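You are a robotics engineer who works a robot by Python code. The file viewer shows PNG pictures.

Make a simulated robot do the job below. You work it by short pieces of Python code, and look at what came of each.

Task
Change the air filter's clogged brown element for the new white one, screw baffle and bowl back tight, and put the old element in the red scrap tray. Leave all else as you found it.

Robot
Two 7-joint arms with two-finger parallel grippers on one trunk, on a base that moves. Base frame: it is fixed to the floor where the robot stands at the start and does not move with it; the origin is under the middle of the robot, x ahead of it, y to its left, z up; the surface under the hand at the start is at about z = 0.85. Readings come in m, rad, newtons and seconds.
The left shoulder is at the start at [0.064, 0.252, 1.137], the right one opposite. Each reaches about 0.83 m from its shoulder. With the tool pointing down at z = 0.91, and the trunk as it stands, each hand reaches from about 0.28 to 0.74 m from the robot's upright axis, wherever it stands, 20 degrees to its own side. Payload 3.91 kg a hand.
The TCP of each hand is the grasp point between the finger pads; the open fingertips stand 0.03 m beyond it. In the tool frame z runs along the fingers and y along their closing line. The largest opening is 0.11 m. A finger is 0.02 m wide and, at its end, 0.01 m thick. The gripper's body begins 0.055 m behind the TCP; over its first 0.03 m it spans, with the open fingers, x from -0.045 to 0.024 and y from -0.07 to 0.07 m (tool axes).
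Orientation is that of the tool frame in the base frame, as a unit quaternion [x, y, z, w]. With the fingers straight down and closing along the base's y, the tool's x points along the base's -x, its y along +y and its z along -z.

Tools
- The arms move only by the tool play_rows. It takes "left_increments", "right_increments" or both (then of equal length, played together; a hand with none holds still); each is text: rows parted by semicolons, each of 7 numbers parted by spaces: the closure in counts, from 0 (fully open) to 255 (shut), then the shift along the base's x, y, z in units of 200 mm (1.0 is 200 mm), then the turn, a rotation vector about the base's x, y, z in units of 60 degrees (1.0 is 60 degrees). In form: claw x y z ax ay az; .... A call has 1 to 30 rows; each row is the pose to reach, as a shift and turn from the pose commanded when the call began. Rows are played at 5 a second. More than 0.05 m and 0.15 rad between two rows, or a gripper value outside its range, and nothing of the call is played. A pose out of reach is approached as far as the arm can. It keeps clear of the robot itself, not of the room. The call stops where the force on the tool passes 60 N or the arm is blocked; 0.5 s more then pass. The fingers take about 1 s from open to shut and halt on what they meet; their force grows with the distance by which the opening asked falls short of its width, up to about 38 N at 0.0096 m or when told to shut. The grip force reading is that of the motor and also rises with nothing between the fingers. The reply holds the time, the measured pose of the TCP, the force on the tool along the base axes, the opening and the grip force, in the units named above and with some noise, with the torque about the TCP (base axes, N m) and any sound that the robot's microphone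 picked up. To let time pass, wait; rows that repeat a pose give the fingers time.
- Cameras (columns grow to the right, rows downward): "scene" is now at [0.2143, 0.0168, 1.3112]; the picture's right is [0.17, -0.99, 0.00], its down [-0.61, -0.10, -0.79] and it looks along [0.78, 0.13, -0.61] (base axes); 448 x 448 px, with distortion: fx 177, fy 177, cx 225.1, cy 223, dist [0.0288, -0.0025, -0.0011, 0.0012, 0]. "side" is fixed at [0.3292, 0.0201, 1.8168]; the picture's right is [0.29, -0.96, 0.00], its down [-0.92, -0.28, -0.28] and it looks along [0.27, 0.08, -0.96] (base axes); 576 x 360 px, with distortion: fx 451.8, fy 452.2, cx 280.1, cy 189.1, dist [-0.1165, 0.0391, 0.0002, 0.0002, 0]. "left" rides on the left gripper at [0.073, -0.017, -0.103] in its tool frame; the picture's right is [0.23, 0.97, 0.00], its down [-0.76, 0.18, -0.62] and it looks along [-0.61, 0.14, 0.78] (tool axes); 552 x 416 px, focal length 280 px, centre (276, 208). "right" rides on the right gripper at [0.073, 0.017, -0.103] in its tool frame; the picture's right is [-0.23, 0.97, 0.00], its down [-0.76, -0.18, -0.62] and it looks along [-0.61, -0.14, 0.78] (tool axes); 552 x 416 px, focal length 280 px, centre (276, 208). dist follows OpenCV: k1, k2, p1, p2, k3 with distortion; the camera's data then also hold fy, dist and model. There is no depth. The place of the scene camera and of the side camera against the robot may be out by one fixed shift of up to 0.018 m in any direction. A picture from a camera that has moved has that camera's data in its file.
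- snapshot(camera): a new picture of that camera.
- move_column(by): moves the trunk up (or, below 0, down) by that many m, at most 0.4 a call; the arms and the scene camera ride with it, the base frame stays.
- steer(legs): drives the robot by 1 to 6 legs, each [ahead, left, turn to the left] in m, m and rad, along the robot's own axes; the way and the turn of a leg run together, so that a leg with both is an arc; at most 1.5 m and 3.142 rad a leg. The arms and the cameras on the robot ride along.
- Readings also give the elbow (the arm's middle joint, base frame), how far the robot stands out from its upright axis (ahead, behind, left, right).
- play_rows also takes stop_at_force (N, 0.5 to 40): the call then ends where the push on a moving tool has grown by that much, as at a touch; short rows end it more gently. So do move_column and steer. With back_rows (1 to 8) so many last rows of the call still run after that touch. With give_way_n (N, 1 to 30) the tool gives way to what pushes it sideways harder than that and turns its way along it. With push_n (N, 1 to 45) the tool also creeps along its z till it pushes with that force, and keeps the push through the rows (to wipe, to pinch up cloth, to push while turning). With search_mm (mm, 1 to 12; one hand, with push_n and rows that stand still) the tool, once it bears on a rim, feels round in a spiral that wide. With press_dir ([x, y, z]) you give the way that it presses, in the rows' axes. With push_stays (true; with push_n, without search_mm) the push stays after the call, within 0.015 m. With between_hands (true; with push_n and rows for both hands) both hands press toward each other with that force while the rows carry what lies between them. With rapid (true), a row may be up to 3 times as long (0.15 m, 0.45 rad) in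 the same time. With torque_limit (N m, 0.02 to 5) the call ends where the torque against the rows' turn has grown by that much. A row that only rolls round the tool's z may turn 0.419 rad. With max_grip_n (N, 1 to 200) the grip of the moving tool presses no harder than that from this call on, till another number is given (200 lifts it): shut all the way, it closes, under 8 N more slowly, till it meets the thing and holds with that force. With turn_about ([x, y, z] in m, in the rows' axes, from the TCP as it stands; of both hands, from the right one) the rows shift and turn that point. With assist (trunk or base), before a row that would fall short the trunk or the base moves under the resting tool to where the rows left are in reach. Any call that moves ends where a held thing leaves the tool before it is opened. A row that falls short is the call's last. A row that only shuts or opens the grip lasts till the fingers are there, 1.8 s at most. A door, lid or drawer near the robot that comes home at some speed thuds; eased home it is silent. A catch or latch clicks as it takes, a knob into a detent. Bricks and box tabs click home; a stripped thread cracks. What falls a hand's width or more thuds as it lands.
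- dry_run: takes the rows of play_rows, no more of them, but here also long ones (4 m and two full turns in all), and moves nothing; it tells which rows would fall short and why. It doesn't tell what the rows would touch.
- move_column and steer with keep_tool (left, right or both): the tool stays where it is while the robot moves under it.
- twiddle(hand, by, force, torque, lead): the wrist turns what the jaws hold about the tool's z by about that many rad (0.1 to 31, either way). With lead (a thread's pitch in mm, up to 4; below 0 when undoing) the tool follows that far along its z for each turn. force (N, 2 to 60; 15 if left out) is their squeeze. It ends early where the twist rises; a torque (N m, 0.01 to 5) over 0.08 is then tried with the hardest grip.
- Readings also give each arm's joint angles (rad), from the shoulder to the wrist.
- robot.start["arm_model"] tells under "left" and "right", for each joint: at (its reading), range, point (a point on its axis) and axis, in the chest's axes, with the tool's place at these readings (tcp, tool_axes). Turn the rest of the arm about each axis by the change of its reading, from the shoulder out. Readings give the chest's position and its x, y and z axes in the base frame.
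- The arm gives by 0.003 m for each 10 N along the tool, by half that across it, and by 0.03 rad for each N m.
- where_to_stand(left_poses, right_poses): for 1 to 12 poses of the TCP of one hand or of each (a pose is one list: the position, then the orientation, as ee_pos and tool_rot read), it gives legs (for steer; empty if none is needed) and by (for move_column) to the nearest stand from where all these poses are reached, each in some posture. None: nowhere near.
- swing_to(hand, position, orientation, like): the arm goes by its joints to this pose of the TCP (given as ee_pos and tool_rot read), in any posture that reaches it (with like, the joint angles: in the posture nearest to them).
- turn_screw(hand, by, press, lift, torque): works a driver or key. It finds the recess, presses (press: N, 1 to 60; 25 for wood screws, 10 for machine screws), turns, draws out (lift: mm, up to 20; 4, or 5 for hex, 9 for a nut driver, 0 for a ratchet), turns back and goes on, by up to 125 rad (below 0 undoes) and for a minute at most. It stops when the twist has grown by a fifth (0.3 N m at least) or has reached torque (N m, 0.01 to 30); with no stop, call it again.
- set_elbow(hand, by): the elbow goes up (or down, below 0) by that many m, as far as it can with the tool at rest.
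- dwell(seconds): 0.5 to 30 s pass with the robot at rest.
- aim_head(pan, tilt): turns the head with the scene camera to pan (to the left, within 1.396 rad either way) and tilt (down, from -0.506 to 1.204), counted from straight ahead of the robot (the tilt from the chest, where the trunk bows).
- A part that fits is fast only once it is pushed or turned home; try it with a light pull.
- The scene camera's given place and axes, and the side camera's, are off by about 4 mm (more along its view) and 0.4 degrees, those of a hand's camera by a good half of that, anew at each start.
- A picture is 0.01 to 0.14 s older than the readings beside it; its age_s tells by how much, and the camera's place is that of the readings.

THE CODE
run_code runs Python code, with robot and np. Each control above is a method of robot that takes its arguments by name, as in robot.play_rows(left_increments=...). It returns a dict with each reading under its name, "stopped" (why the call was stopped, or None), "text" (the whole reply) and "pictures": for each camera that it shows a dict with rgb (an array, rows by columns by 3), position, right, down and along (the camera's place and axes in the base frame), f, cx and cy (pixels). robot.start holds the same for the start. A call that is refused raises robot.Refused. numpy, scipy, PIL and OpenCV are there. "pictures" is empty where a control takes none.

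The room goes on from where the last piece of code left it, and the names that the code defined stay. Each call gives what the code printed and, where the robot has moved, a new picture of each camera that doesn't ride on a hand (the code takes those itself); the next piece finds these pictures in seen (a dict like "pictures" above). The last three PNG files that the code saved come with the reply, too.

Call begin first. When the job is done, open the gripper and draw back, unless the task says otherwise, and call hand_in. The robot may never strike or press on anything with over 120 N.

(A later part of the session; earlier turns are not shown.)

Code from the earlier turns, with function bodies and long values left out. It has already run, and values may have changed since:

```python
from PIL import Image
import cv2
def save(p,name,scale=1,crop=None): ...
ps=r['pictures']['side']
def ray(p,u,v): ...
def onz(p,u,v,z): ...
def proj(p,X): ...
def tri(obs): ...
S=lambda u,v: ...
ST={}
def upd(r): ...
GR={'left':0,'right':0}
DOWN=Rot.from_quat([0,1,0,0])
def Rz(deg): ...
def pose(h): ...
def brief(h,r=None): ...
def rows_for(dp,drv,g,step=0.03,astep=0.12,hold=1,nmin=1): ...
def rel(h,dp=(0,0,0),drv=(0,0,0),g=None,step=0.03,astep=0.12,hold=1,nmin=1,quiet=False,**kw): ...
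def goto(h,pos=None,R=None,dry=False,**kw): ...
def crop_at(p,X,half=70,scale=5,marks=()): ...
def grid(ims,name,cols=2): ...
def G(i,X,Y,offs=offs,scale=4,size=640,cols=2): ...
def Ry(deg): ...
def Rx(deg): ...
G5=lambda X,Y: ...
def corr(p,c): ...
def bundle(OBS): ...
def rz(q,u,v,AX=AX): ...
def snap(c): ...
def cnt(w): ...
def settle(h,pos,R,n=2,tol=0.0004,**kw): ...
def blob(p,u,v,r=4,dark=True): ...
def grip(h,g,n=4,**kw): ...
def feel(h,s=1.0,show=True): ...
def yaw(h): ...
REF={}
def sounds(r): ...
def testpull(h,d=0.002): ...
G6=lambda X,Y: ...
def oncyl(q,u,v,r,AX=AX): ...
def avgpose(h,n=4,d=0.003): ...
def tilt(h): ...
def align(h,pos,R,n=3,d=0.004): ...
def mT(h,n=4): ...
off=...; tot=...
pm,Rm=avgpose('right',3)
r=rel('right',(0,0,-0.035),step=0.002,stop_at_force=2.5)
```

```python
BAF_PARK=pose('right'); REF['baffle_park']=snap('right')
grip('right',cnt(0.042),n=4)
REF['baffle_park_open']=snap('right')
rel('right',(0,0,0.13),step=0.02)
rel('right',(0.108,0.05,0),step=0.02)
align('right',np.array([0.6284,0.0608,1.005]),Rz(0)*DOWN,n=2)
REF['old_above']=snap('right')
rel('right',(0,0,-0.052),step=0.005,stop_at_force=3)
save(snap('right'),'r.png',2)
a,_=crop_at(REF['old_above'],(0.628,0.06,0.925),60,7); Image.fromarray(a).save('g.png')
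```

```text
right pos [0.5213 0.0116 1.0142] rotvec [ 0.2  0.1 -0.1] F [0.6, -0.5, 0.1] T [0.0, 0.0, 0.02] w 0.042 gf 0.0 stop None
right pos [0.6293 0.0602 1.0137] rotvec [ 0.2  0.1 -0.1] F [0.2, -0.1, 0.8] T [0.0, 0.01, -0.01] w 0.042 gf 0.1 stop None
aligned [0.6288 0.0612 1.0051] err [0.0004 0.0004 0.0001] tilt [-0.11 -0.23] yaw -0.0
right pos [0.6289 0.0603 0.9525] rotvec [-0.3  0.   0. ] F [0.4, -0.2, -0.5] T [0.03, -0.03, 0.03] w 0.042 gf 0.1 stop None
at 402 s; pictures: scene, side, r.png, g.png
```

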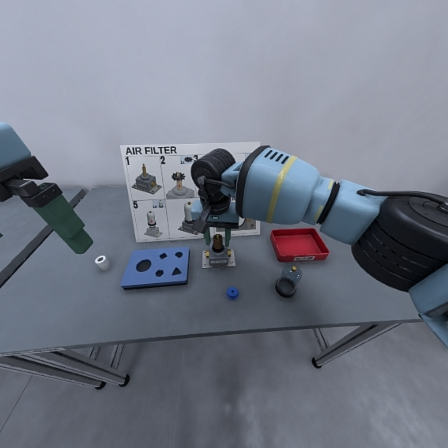

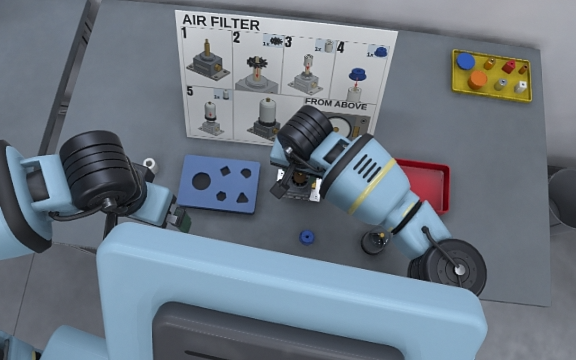

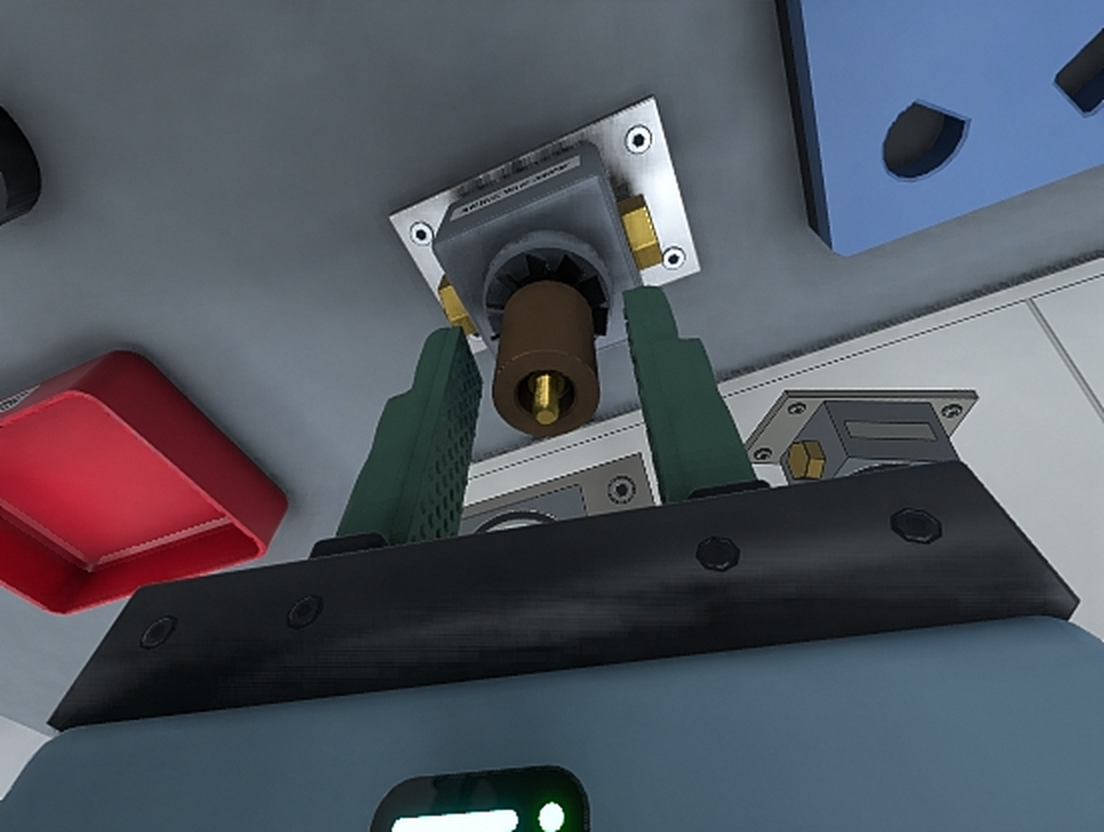

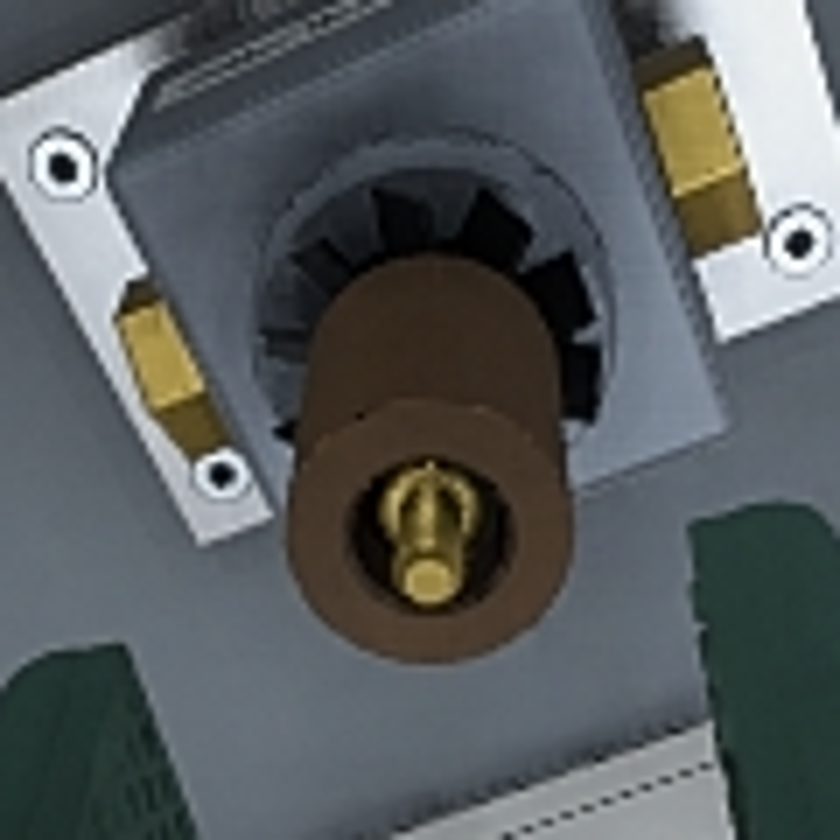

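```python
grip('right',255,max_grip_n=12); feel('right')
REF['old_gripped']=snap('right')
r=rel('right',(0,0,0.02),step=0.004,stop_at_force=4)
r=rel('right',(0,0,0.05),step=0.006,stop_at_force=4)
feel('right')
REF['old_up']=snap('right'); save(REF['old_up'],'r.png',2)
for n,(u,v) in dict(a=(795,475),b=(990,497),c=(985,640),d=(778,618)).items(): print(n,onz(ps,*S(u,v),0.885))
```

```text
right pos [0.6289 0.0603 0.9526] yaw 0.0 meanF [-0.02, -0.11, 0.01] T [0.01, 0.01, 0.0] w 0.0247 gf 11.3
right pos [0.6289 0.0611 0.9722] rotvec [-0.3  0.   0. ] F [-0.7, 0.1, -0.8] T [0.02, -0.03, 0.02] w 0.0247 gf 10.5 stop None
right pos [0.6287 0.0629 1.0223] rotvec [-0.2  0.   0. ] F [-0.3, 0.7, 0.0] T [-0.02, 0.01, -0.02] w 0.0247 gf 10.8 stop None
right pos [0.6288 0.0627 1.0222] yaw 0.0 meanF [-0.06, 0.18, -0.07] T [0.03, 0.01, -0.01] w 0.0247 gf 11.2
a [ 0.7239 -0.1015  0.885 ]
b [ 0.7505 -0.2453  0.885 ]
c [ 0.6425 -0.2623  0.885 ]
d [ 0.6147 -0.1145  0.885 ]
at 410 s; pictures: scene, side, r.png
```

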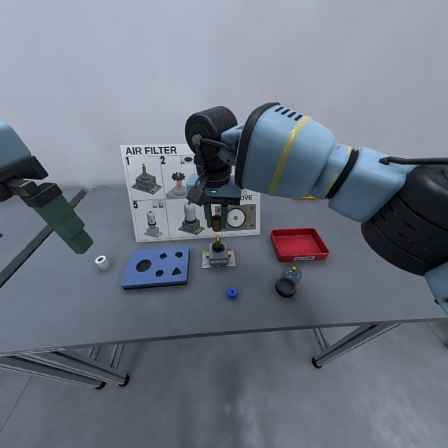

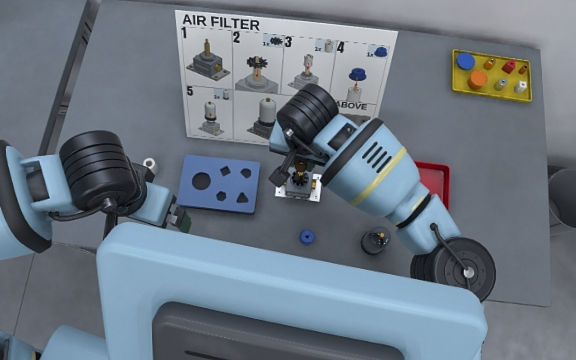

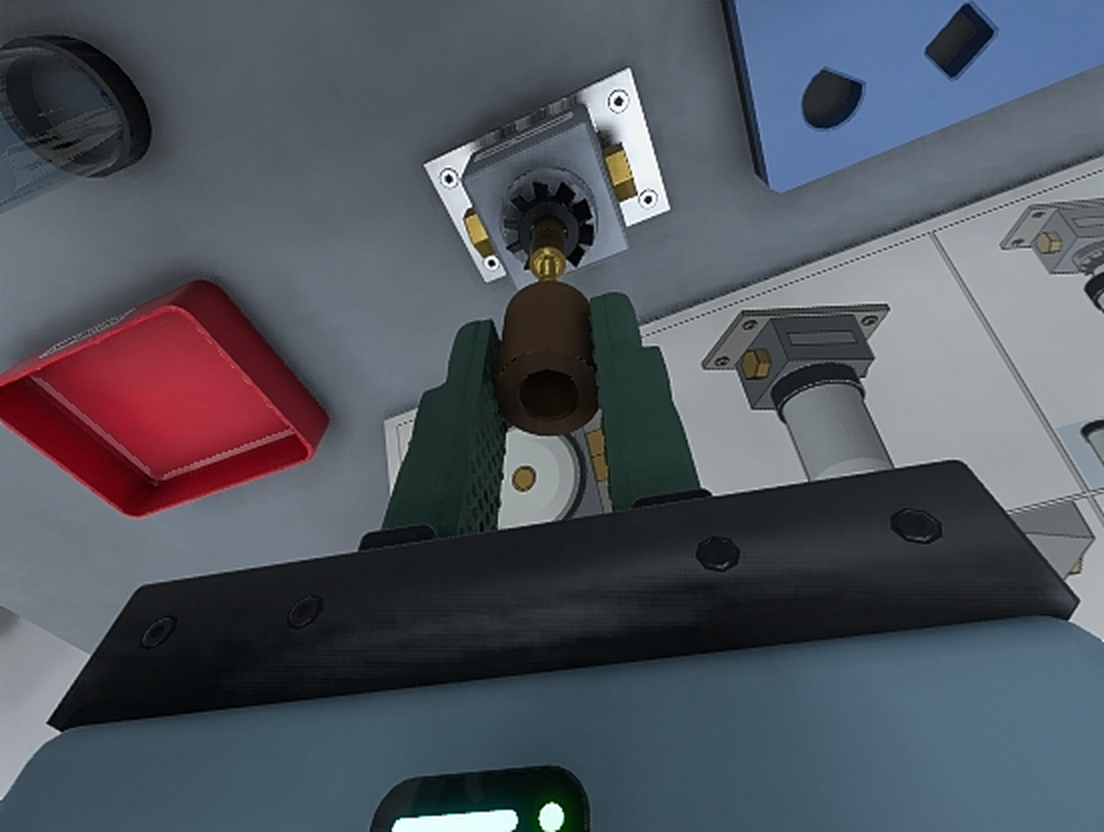

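```python
OLD_XY=np.array([0.6288,0.0612])
rel('right',(0,0,0.02),quiet=True)
rel('right',(0.056,-0.243,0),step=0.02)
rel('right',(0,0,-0.08),step=0.02,stop_at_force=4)
p=snap('right'); im=cv2.resize(p['rgb'],None,fx=2,fy=2,interpolation=cv2.INTER_CUBIC)
c=pose('right')[0].copy(); c[2]=0.853; u,v=proj(p,c); cv2.circle(im,(int(2*u),int(2*v)),5,(0,255,0),-1); Image.fromarray(im).save('r.png')
```

```text
right pos [ 0.6848 -0.1819  1.042 ] rotvec [-0.3  0.   0. ] F [0.7, -0.8, -0.1] T [-0.03, -0.01, -0.01] w 0.0247 gf 10.6 stop None
right pos [ 0.6837 -0.1823  0.9631] rotvec [-0.3  0.   0. ] F [-0.5, 0.5, 0.1] T [-0.02, 0.01, -0.01] w 0.0247 gf 10.8 stop None
at 417 s; pictures: scene, side, r.png
```

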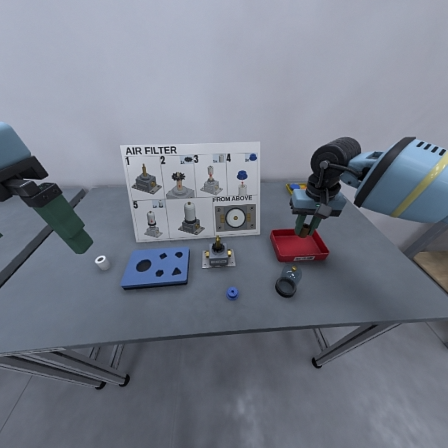

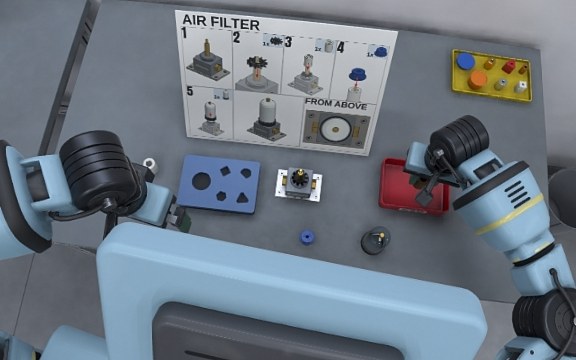

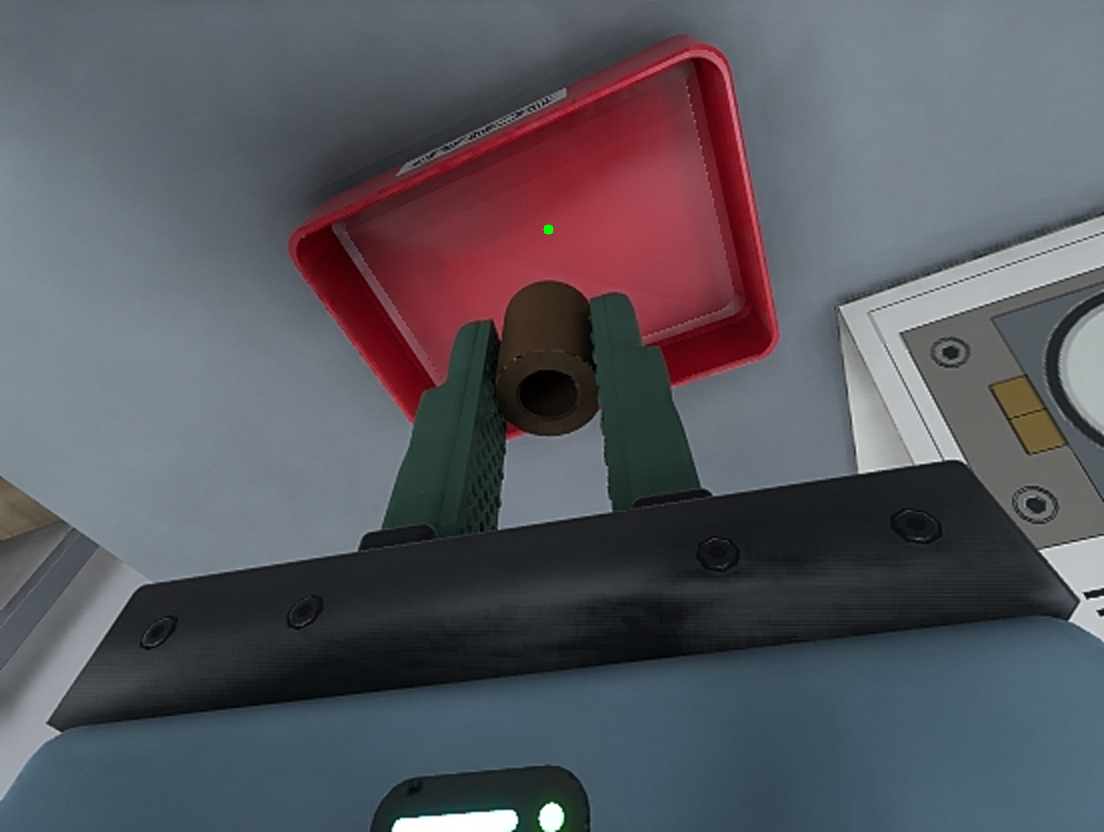

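```python
rel('right',(0,0,-0.05),step=0.01,stop_at_force=4)
r=rel('right',(0,0,-0.03),step=0.002,stop_at_force=2.5)
feel('right')
if r['stopped']:
    grip('right',cnt(0.045),n=4)
    rel('right',(0,0,0.13),step=0.015)
save(snap('right'),'r.png',2)
```

```text
right pos [ 0.6829 -0.1815  0.9134] rotvec [-0.3  0.   0. ] F [-0.2, 0.6, -0.2] T [0.02, -0.02, -0.02] w 0.0247 gf 10.7 stop None
right pos [ 0.6844 -0.1811  0.893 ] rotvec [-0.3  0.   0. ] F [-0.6, -0.8, -0.5] T [-0.02, -0.05, -0.04] w 0.0247 gf 11.2 stop stopped in row 12 (right hand): the force on the tool changed by as much as was asked; the commanded pose now lies on the row's line, as far along as the tool got
right pos [ 0.6844 -0.1811  0.893 ] yaw 0.0 meanF [0.18, -0.02, 0.35] T [-0.03, -0.02, 0.0] w 0.0247 gf 10.9
right pos [ 0.6839 -0.1819  1.023 ] rotvec [-0.3  0.  -0.1] F [0.6, -1.0, -0.1] T [-0.04, 0.03, -0.01] w 0.0447 gf 0.0 stop None
at 427 s; pictures: scene, side, r.png
```

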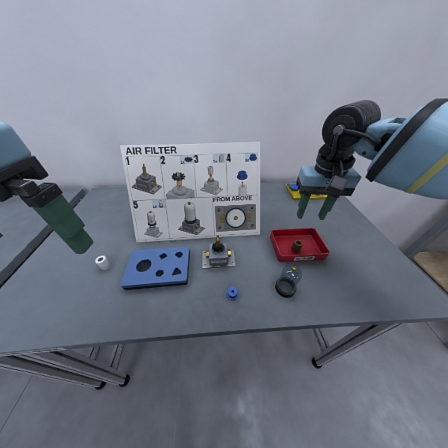

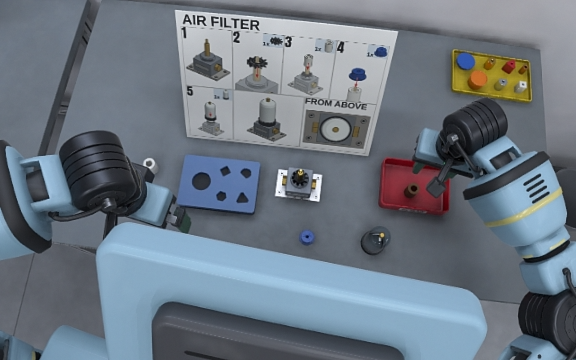

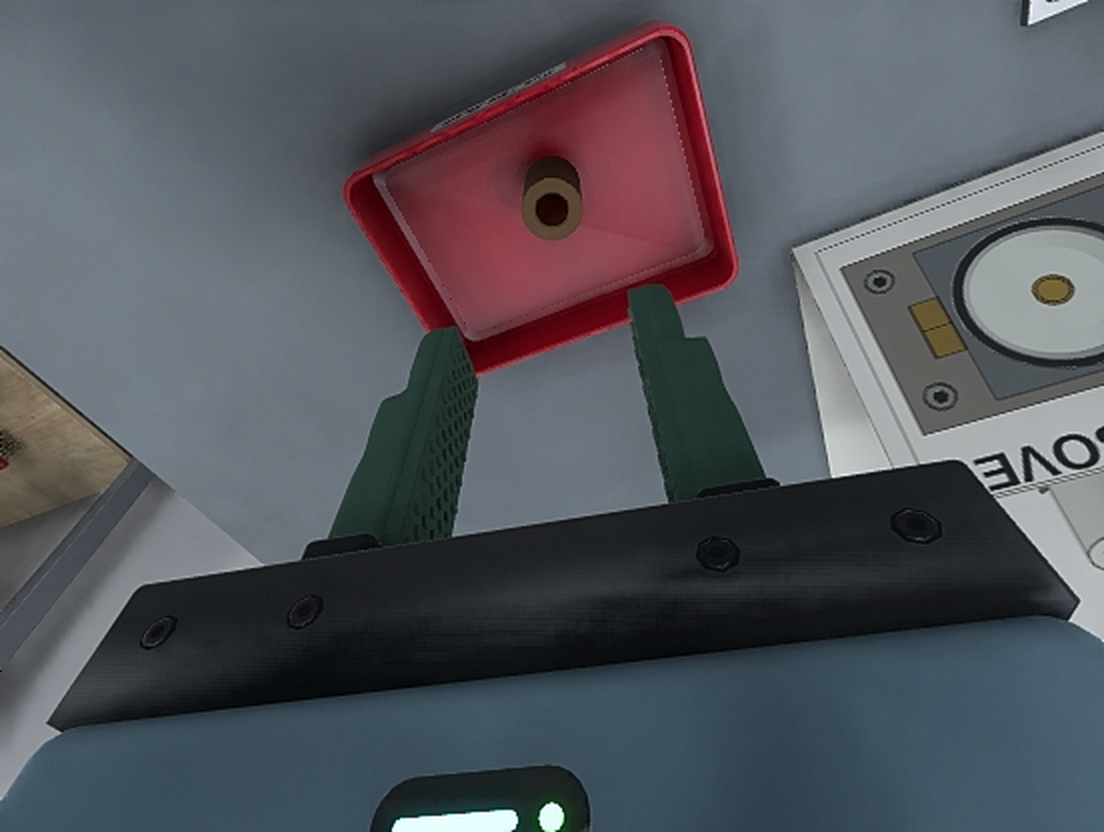

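```python
rel('right',(-0.10,-0.05,0.04))
GR['left']=cnt(0.06)
goto('left',(0.555,0.385,1.0),DOWN,dry=True)
goto('left',(0.555,0.385,1.05),DOWN)
W=[]
goto('left',(0.555,0.385,0.965),DOWN,stop_at_force=8); W.append(snap('left'))
print(ST['left_joint angles'])
for a in (90,180):
    goto('left',(0.555,0.385,0.965),Rz(a)*DOWN if a<180 else Rz(179)*DOWN); W.append(snap('left'))
goto('left',(0.555,0.385,0.965),Rz(90)*DOWN)
cs=[crop_at(p,(0.555,0.385,0.875),50,6) for p in W]
offsW=[c[1] for c in cs]; print(offsW); grid([c[0] for c in cs],'g.png'); save(W[0],'l.png',2)
```

```text
right pos [ 0.5855 -0.2318  1.0642] rotvec [-0.3  0.   0. ] F [-0.3, 0.3, -1.1] T [-0.01, 0.02, 0.03] w 0.0447 gf 0.0 stop None
every row is in reach
left pos [0.5547 0.3843 1.0497] rotvec [0.  0.  0.1] F [-0.8, -0.1, -0.4] T [-0.04, 0.03, 0.0] w 0.0593 gf 0.1 stop None
left pos [0.5542 0.3857 0.9645] rotvec [0.  0.  0.1] F [0.0, 0.1, 0.2] T [0.01, -0.01, 0.03] w 0.0593 gf 0.0 stop None
[-0.253, 2.231, 0.431, 1.85, -1.164, 1.093, -2.592]
left pos [0.5556 0.3853 0.9657] rotvec [ 0.1  0.3 89.8] F [0.0, -0.6, 0.4] T [0.02, -0.03, -0.01] w 0.0593 gf 0.0 stop None
left pos [0.5551 0.3845 0.9651] rotvec [  0.2  -0.5 179. ] F [-0.3, 0.8, 0.8] T [-0.02, 0.01, 0.01] w 0.0593 gf 0.2 stop None
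left pos [0.5549 0.385  0.9656] rotvec [ 0.1  0.  89.7] F [0.1, 0.0, 0.4] T [0.01, -0.05, -0.02] w 0.0593 gf 0.1 stop None
[(225, 69), (228, 70), (226, 72)]
at 443 s; pictures: scene, side, g.png, l.png
```

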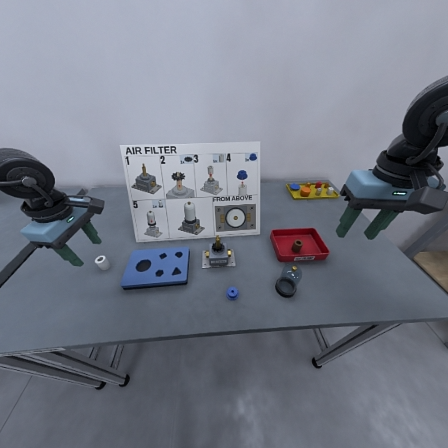

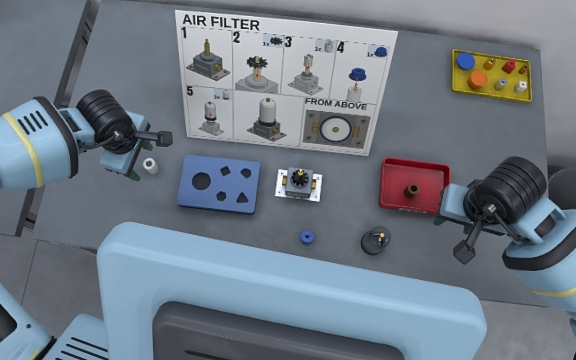

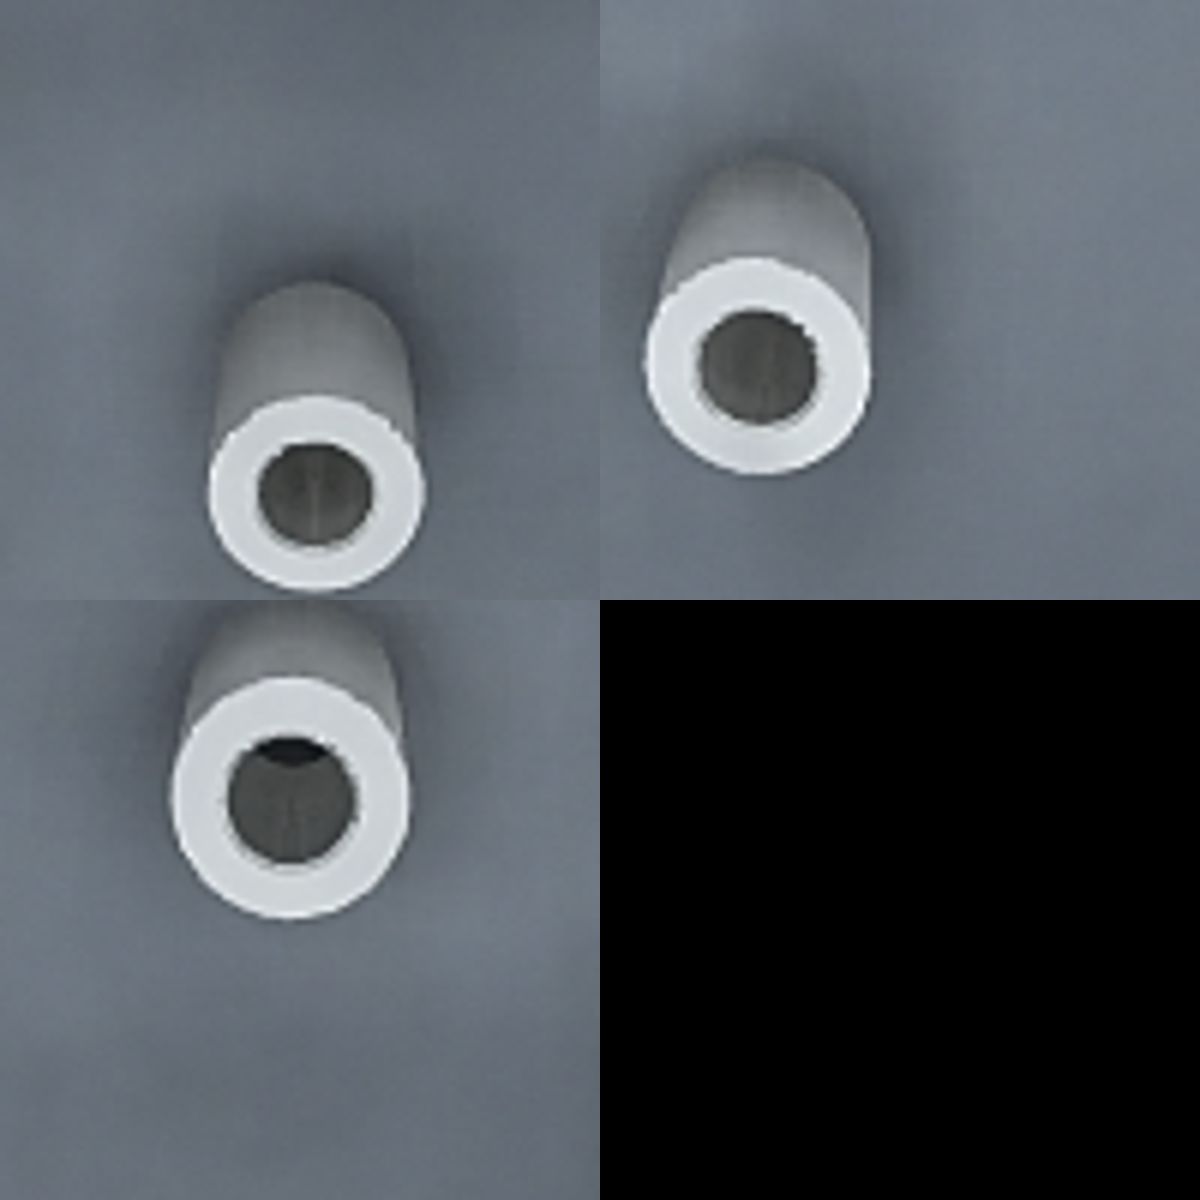

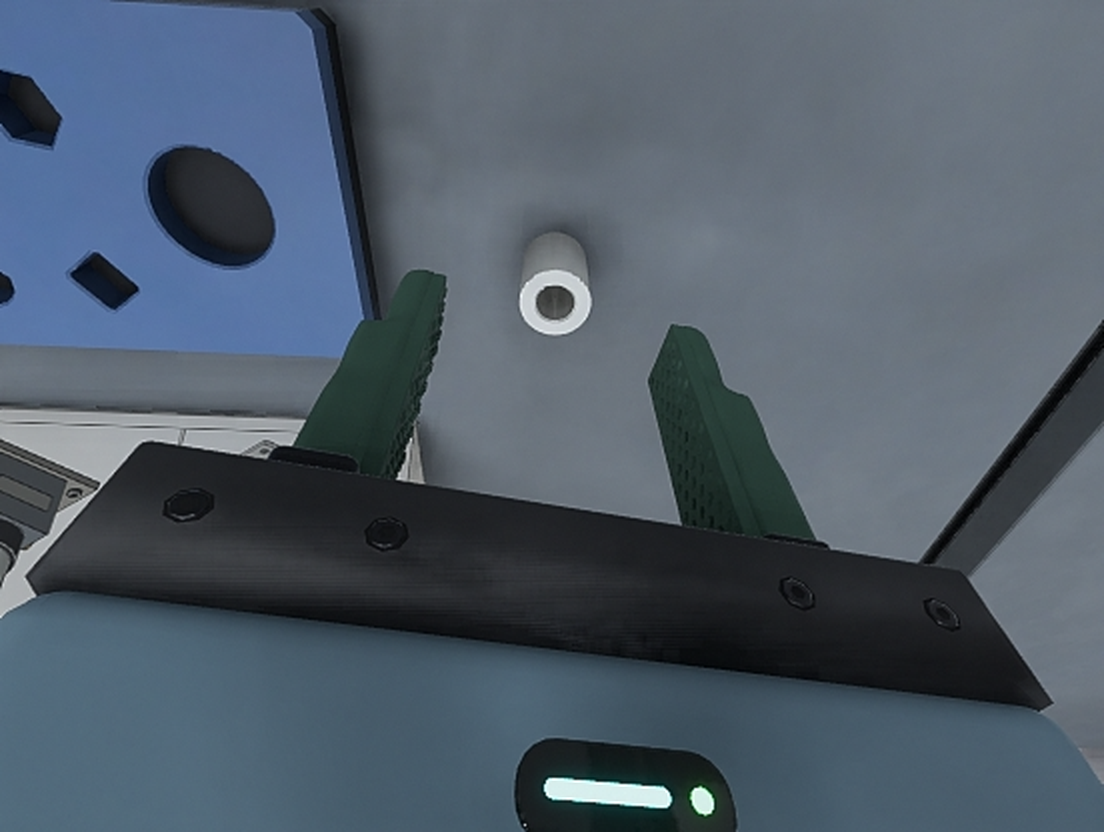

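```python
GW=lambda i,X,Y:G(i,X,Y,offsW,6,600)
Xw,res=tri([(W[0],*GW(0,316,495)),(W[1],*GW(1,759,367)),(W[2],*GW(2,291,800))]); print(Xw,res)
GR['left']=cnt(0.045)
align('left',np.array([Xw[0],Xw[1],0.94]),Rz(90)*DOWN,n=2)
rel('left',(0,0,-0.049),step=0.006,stop_at_force=3)
pa=snap('left'); save(pa,'l.png',2)
```

```text
[0.5708 0.3902 0.8902] [array([-0.1, -0.5]), array([-1.1, -0.3]), array([-0.4,  0.9])]
aligned [0.5706 0.3889 0.9405] err [-0.0002 -0.0013  0.0005] tilt [-0.16  0.16] yaw 90.0
left pos [0.5718 0.3889 0.8914] rotvec [ 0.3 -0.  90. ] F [0.1, 0.1, 0.6] T [0.03, 0.0, 0.02] w 0.0448 gf 0.1 stop None
at 452 s; pictures: scene, side, l.png
```

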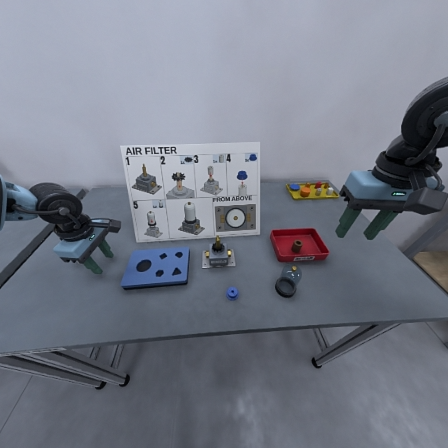

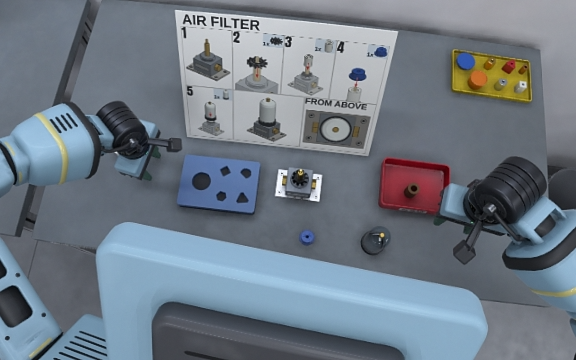

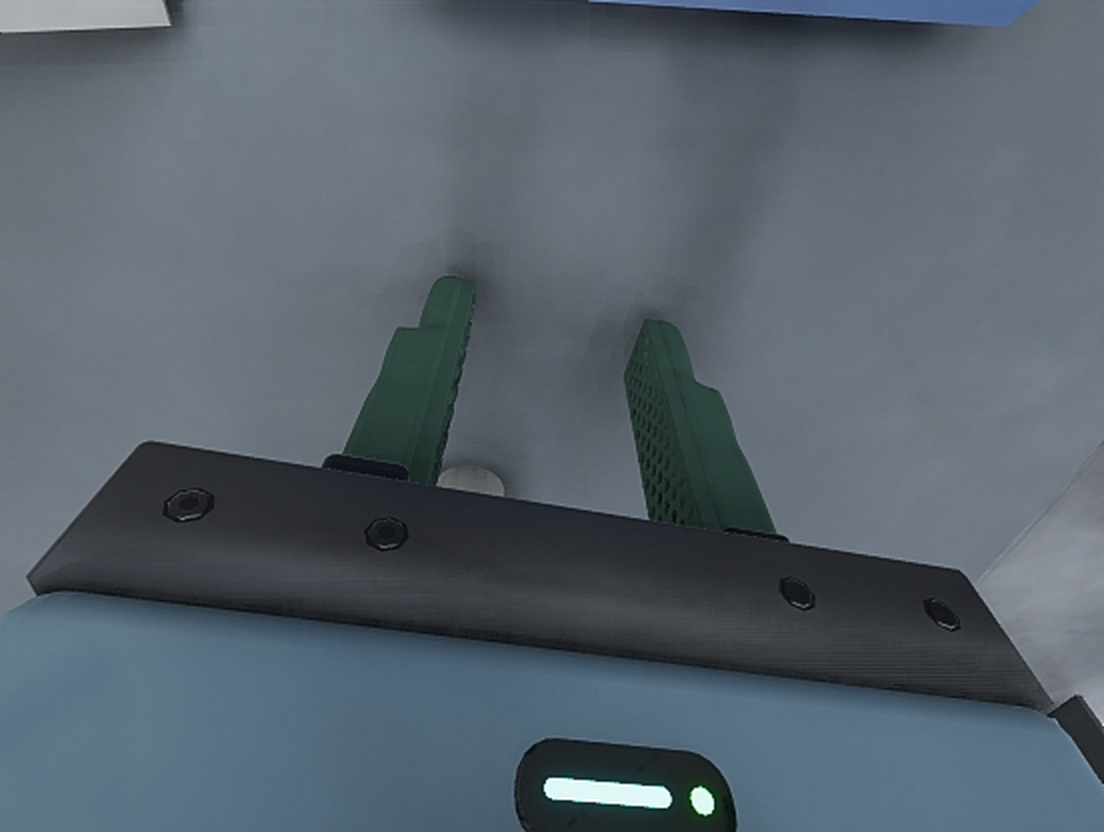

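```python
pb=snap('left'); s3=snap('scene'); s4=snap('side')
print({k:v for k,v in pb.items() if k not in('rgb','raw')})
print('pale thing on table',onz(pb,470/2,467/2,0.85))
print('expected pixel',proj(pb,Xw),proj(s3,Xw),proj(s4,Xw))
save(s3,'s.png',7,(30,200,170,310)); save(s4,'d.png',6,(60,80,220,220)); save(pb,'l.png',2)
```

```text
{'position': array([0.5888, 0.3166, 0.9956]), 'right': array([-0.9734, -0.229 , -0.0001]), 'down': array([-0.1787,  0.7595,  0.6255]), 'along': array([-0.1432,  0.6089, -0.7803]), 'f': 279.6, 'cx': 276.0, 'cy': 208.0, 'age_s': 0.022}
pale thing on table [0.5854 0.4599 0.85  ]
expected pixel [277.4388 193.1978] [104.0718 253.5126] [151.3194 158.8803]
at 452 s; pictures: s.png, d.png, l.png
```

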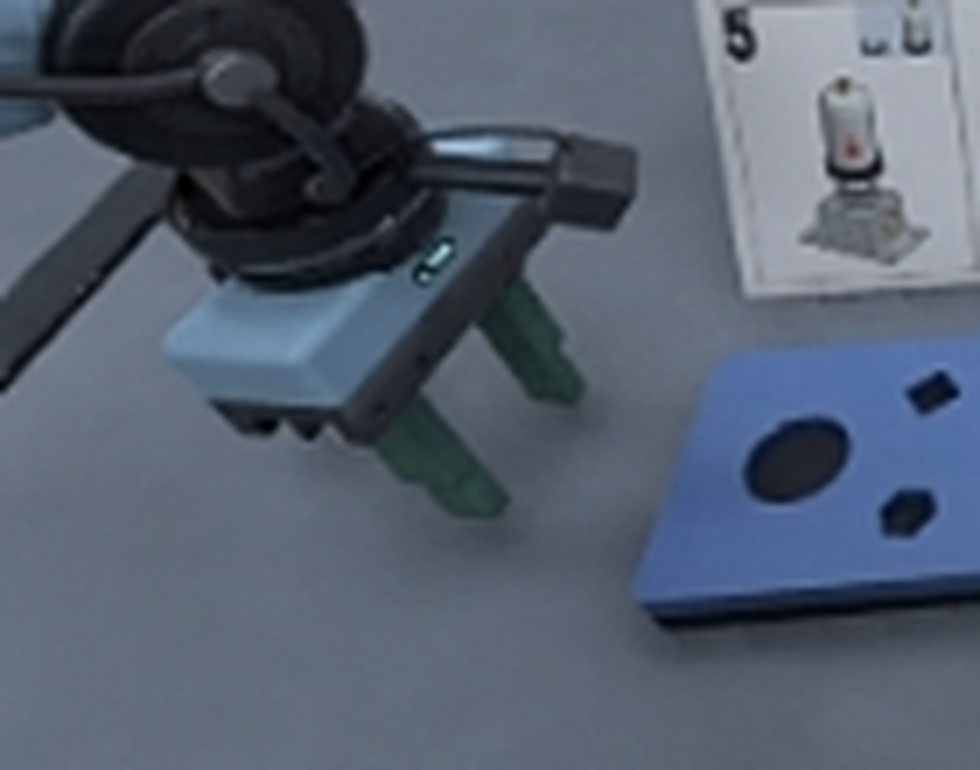

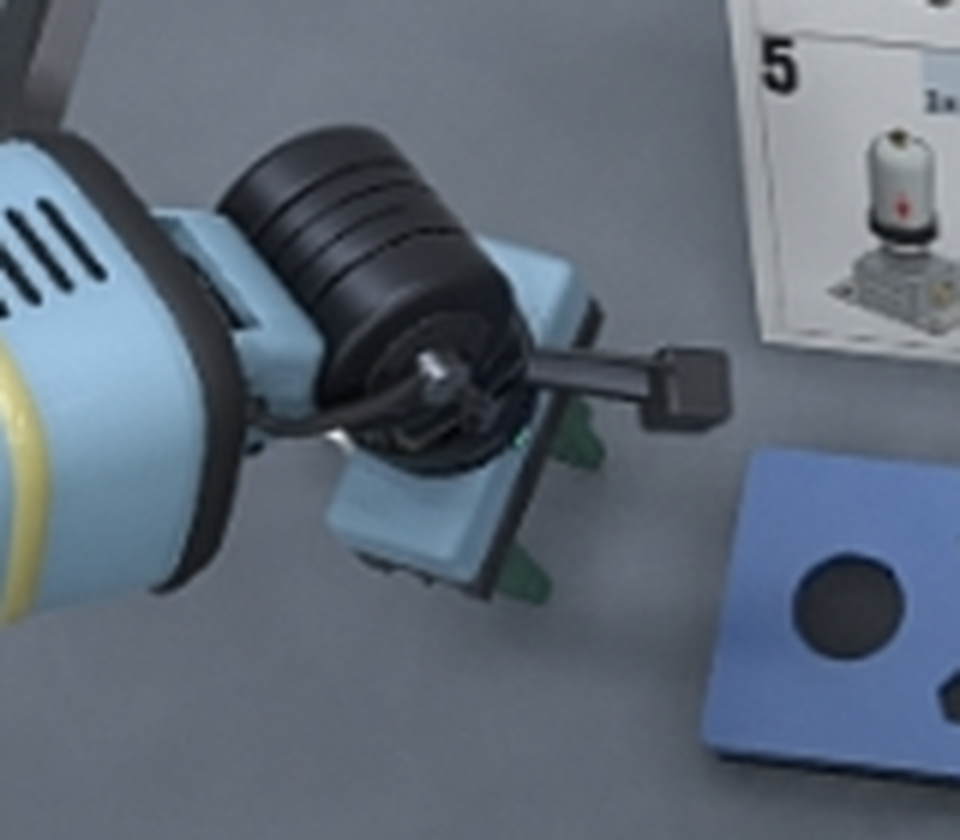

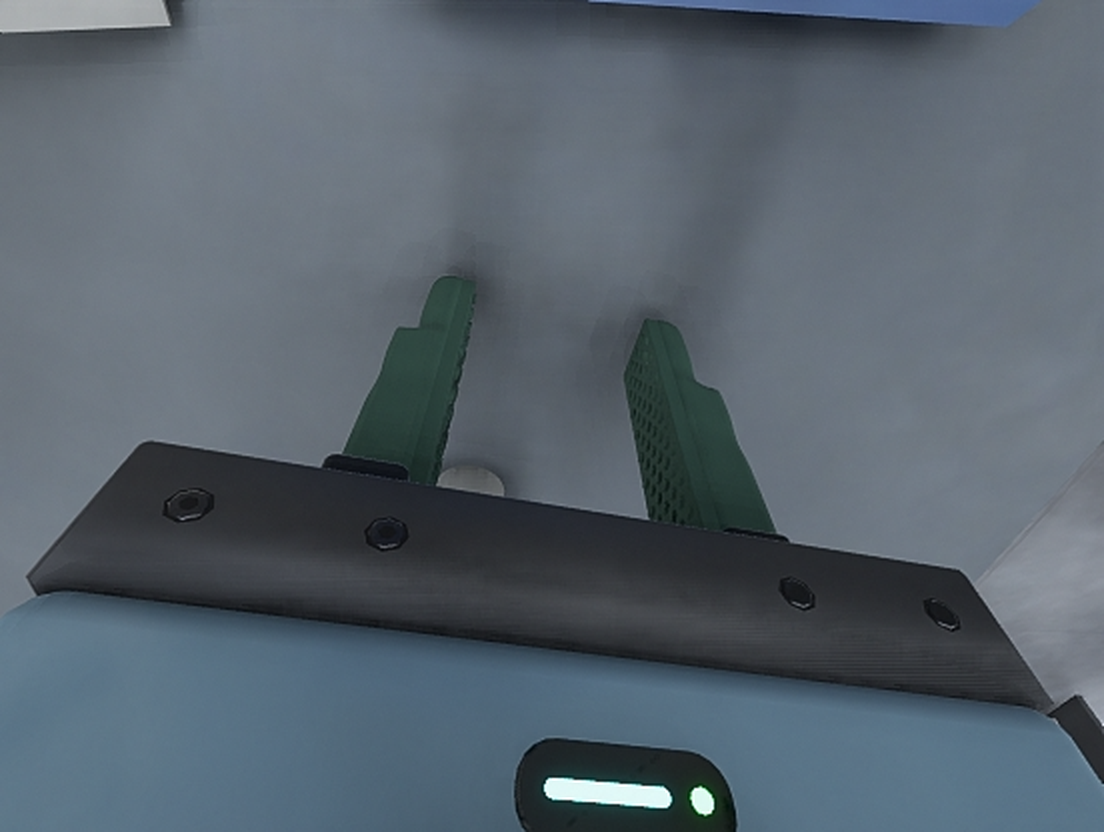

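```python
r=rel('left',(0,0,0.085),step=0.012,stop_at_force=4); print(sounds(r))
rel('left',(0.012,0.07,0),step=0.02)
pb=snap('left'); save(pb,'l.png',2)
```

```text
left pos [0.5706 0.3891 0.9768] rotvec [-0.3  0.1 90. ] F [-0.5, 0.5, 0.1] T [0.02, 0.0, 0.01] w 0.0448 gf 0.1 stop None
[]
left pos [0.584  0.46   0.9758] rotvec [-0.1  0.1 90. ] F [0.0, -0.6, 0.2] T [0.03, 0.02, 0.01] w 0.0448 gf 0.1 stop None
at 457 s; pictures: scene, side, l.png
```

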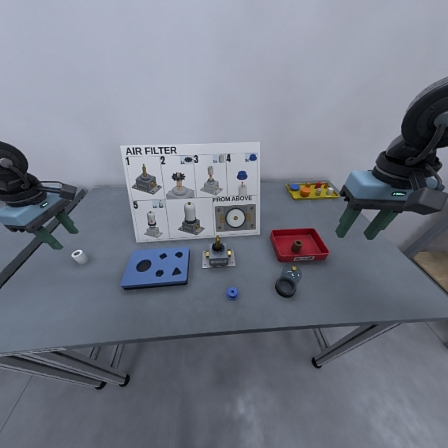

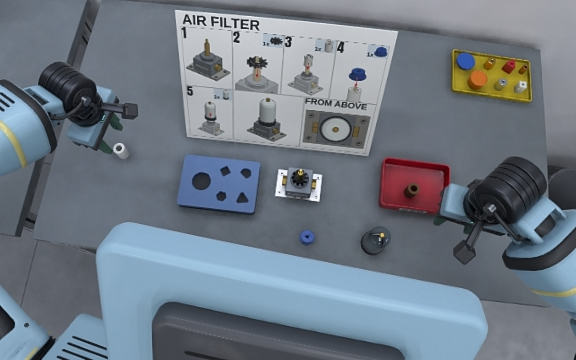

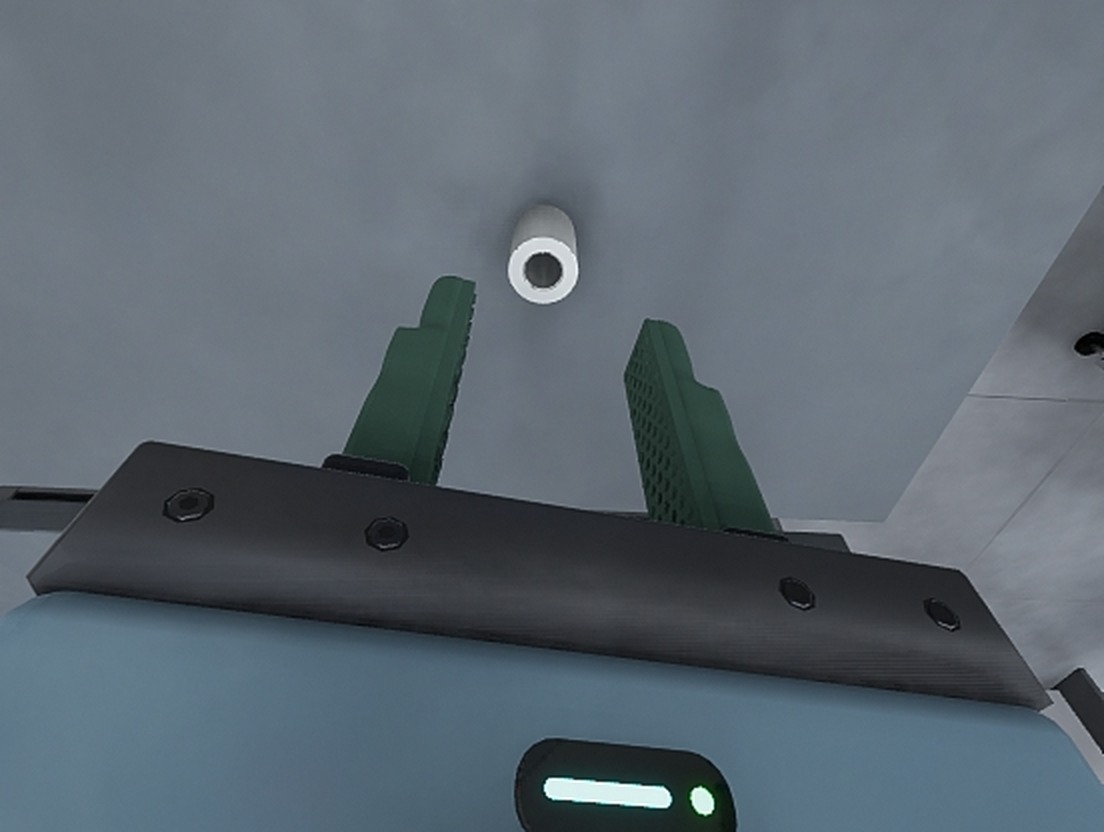

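```python
def white_top(p,guess,half=40):
    u,v=proj(p,guess); x0=int(u)-half;y0=max(0,int(v)-half)
    g=p['rgb'][y0:y0+2*half,x0:x0+2*half].astype(float).mean(2)
    m=(g>0.5*(g.max()+165)).astype(np.uint8)
    cn,_=cv2.findContours(m,cv2.RETR_EXTERNAL,cv2.CHAIN_APPROX_NONE); c=max(cn,key=cv2.contourArea)
    e=cv2.fitEllipse(c); return e[0][0]+x0,e[0][1]+y0,e[1]
u,v,ax_=white_top(pb,(0.585,0.47,0.89)); X2=onz(pb,u,v,0.8902); print(u,v,ax_,X2)
goto('left',(X2[0],X2[1],0.945),Rz(90)*DOWN)
pc=snap('left'); u,v,ax_=white_top(pc,X2); X3=onz(pc,u,v,0.8902); print(u,v,ax_,X3)
save(pc,'l.png',2)
```

```text
271.23918533325195 134.5545654296875 (31.376699447631836, 33.567420959472656) [0.5851 0.4702 0.8902]
left pos [0.584  0.4704 0.9456] rotvec [-0.1  0.1 90. ] F [1.0, 0.3, 0.3] T [-0.05, 0.0, 0.0] w 0.0448 gf 0.1 stop None
282.0603561401367 140.43247985839844 (24.685791015625, 32.0388298034668) [0.5813 0.4687 0.8902]
at 458 s; pictures: scene, side, l.png
```

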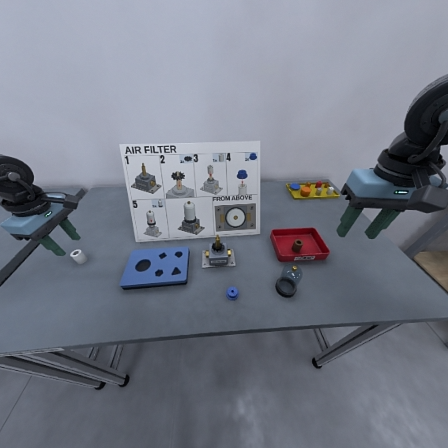

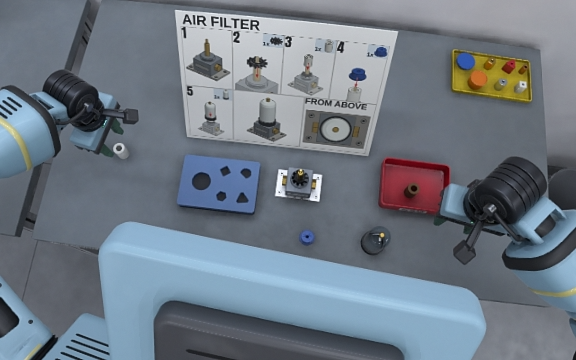

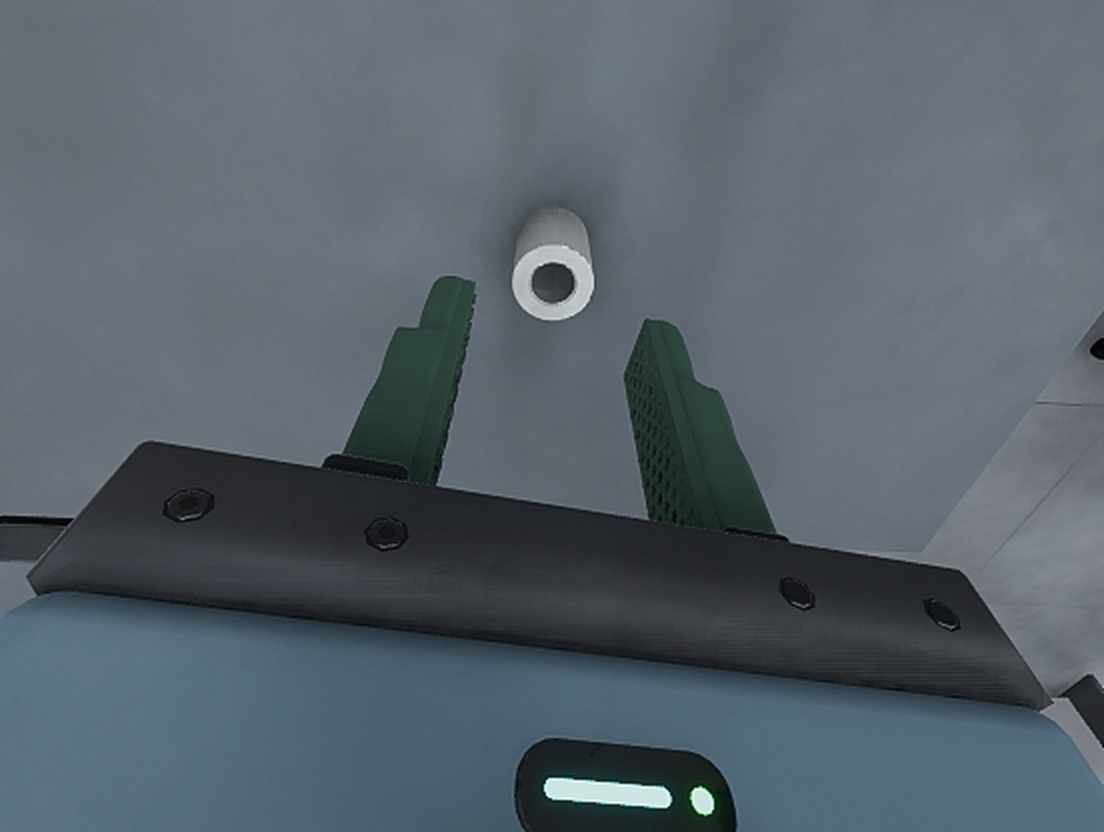

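```python
print(onz(pc,553/2-.25,283/2-.25,0.8902))
rel('left',(0,0,-0.054),step=0.006,stop_at_force=3)
pd=snap('left'); save(pd,'l.png',2)
```

```text
[0.5846 0.47   0.8902]
left pos [0.5842 0.4697 0.8918] rotvec [-0.1  0.1 90. ] F [0.9, 0.1, -1.2] T [0.01, -0.01, 0.01] w 0.0448 gf 0.0 stop None
at 461 s; pictures: scene, side, l.png
```

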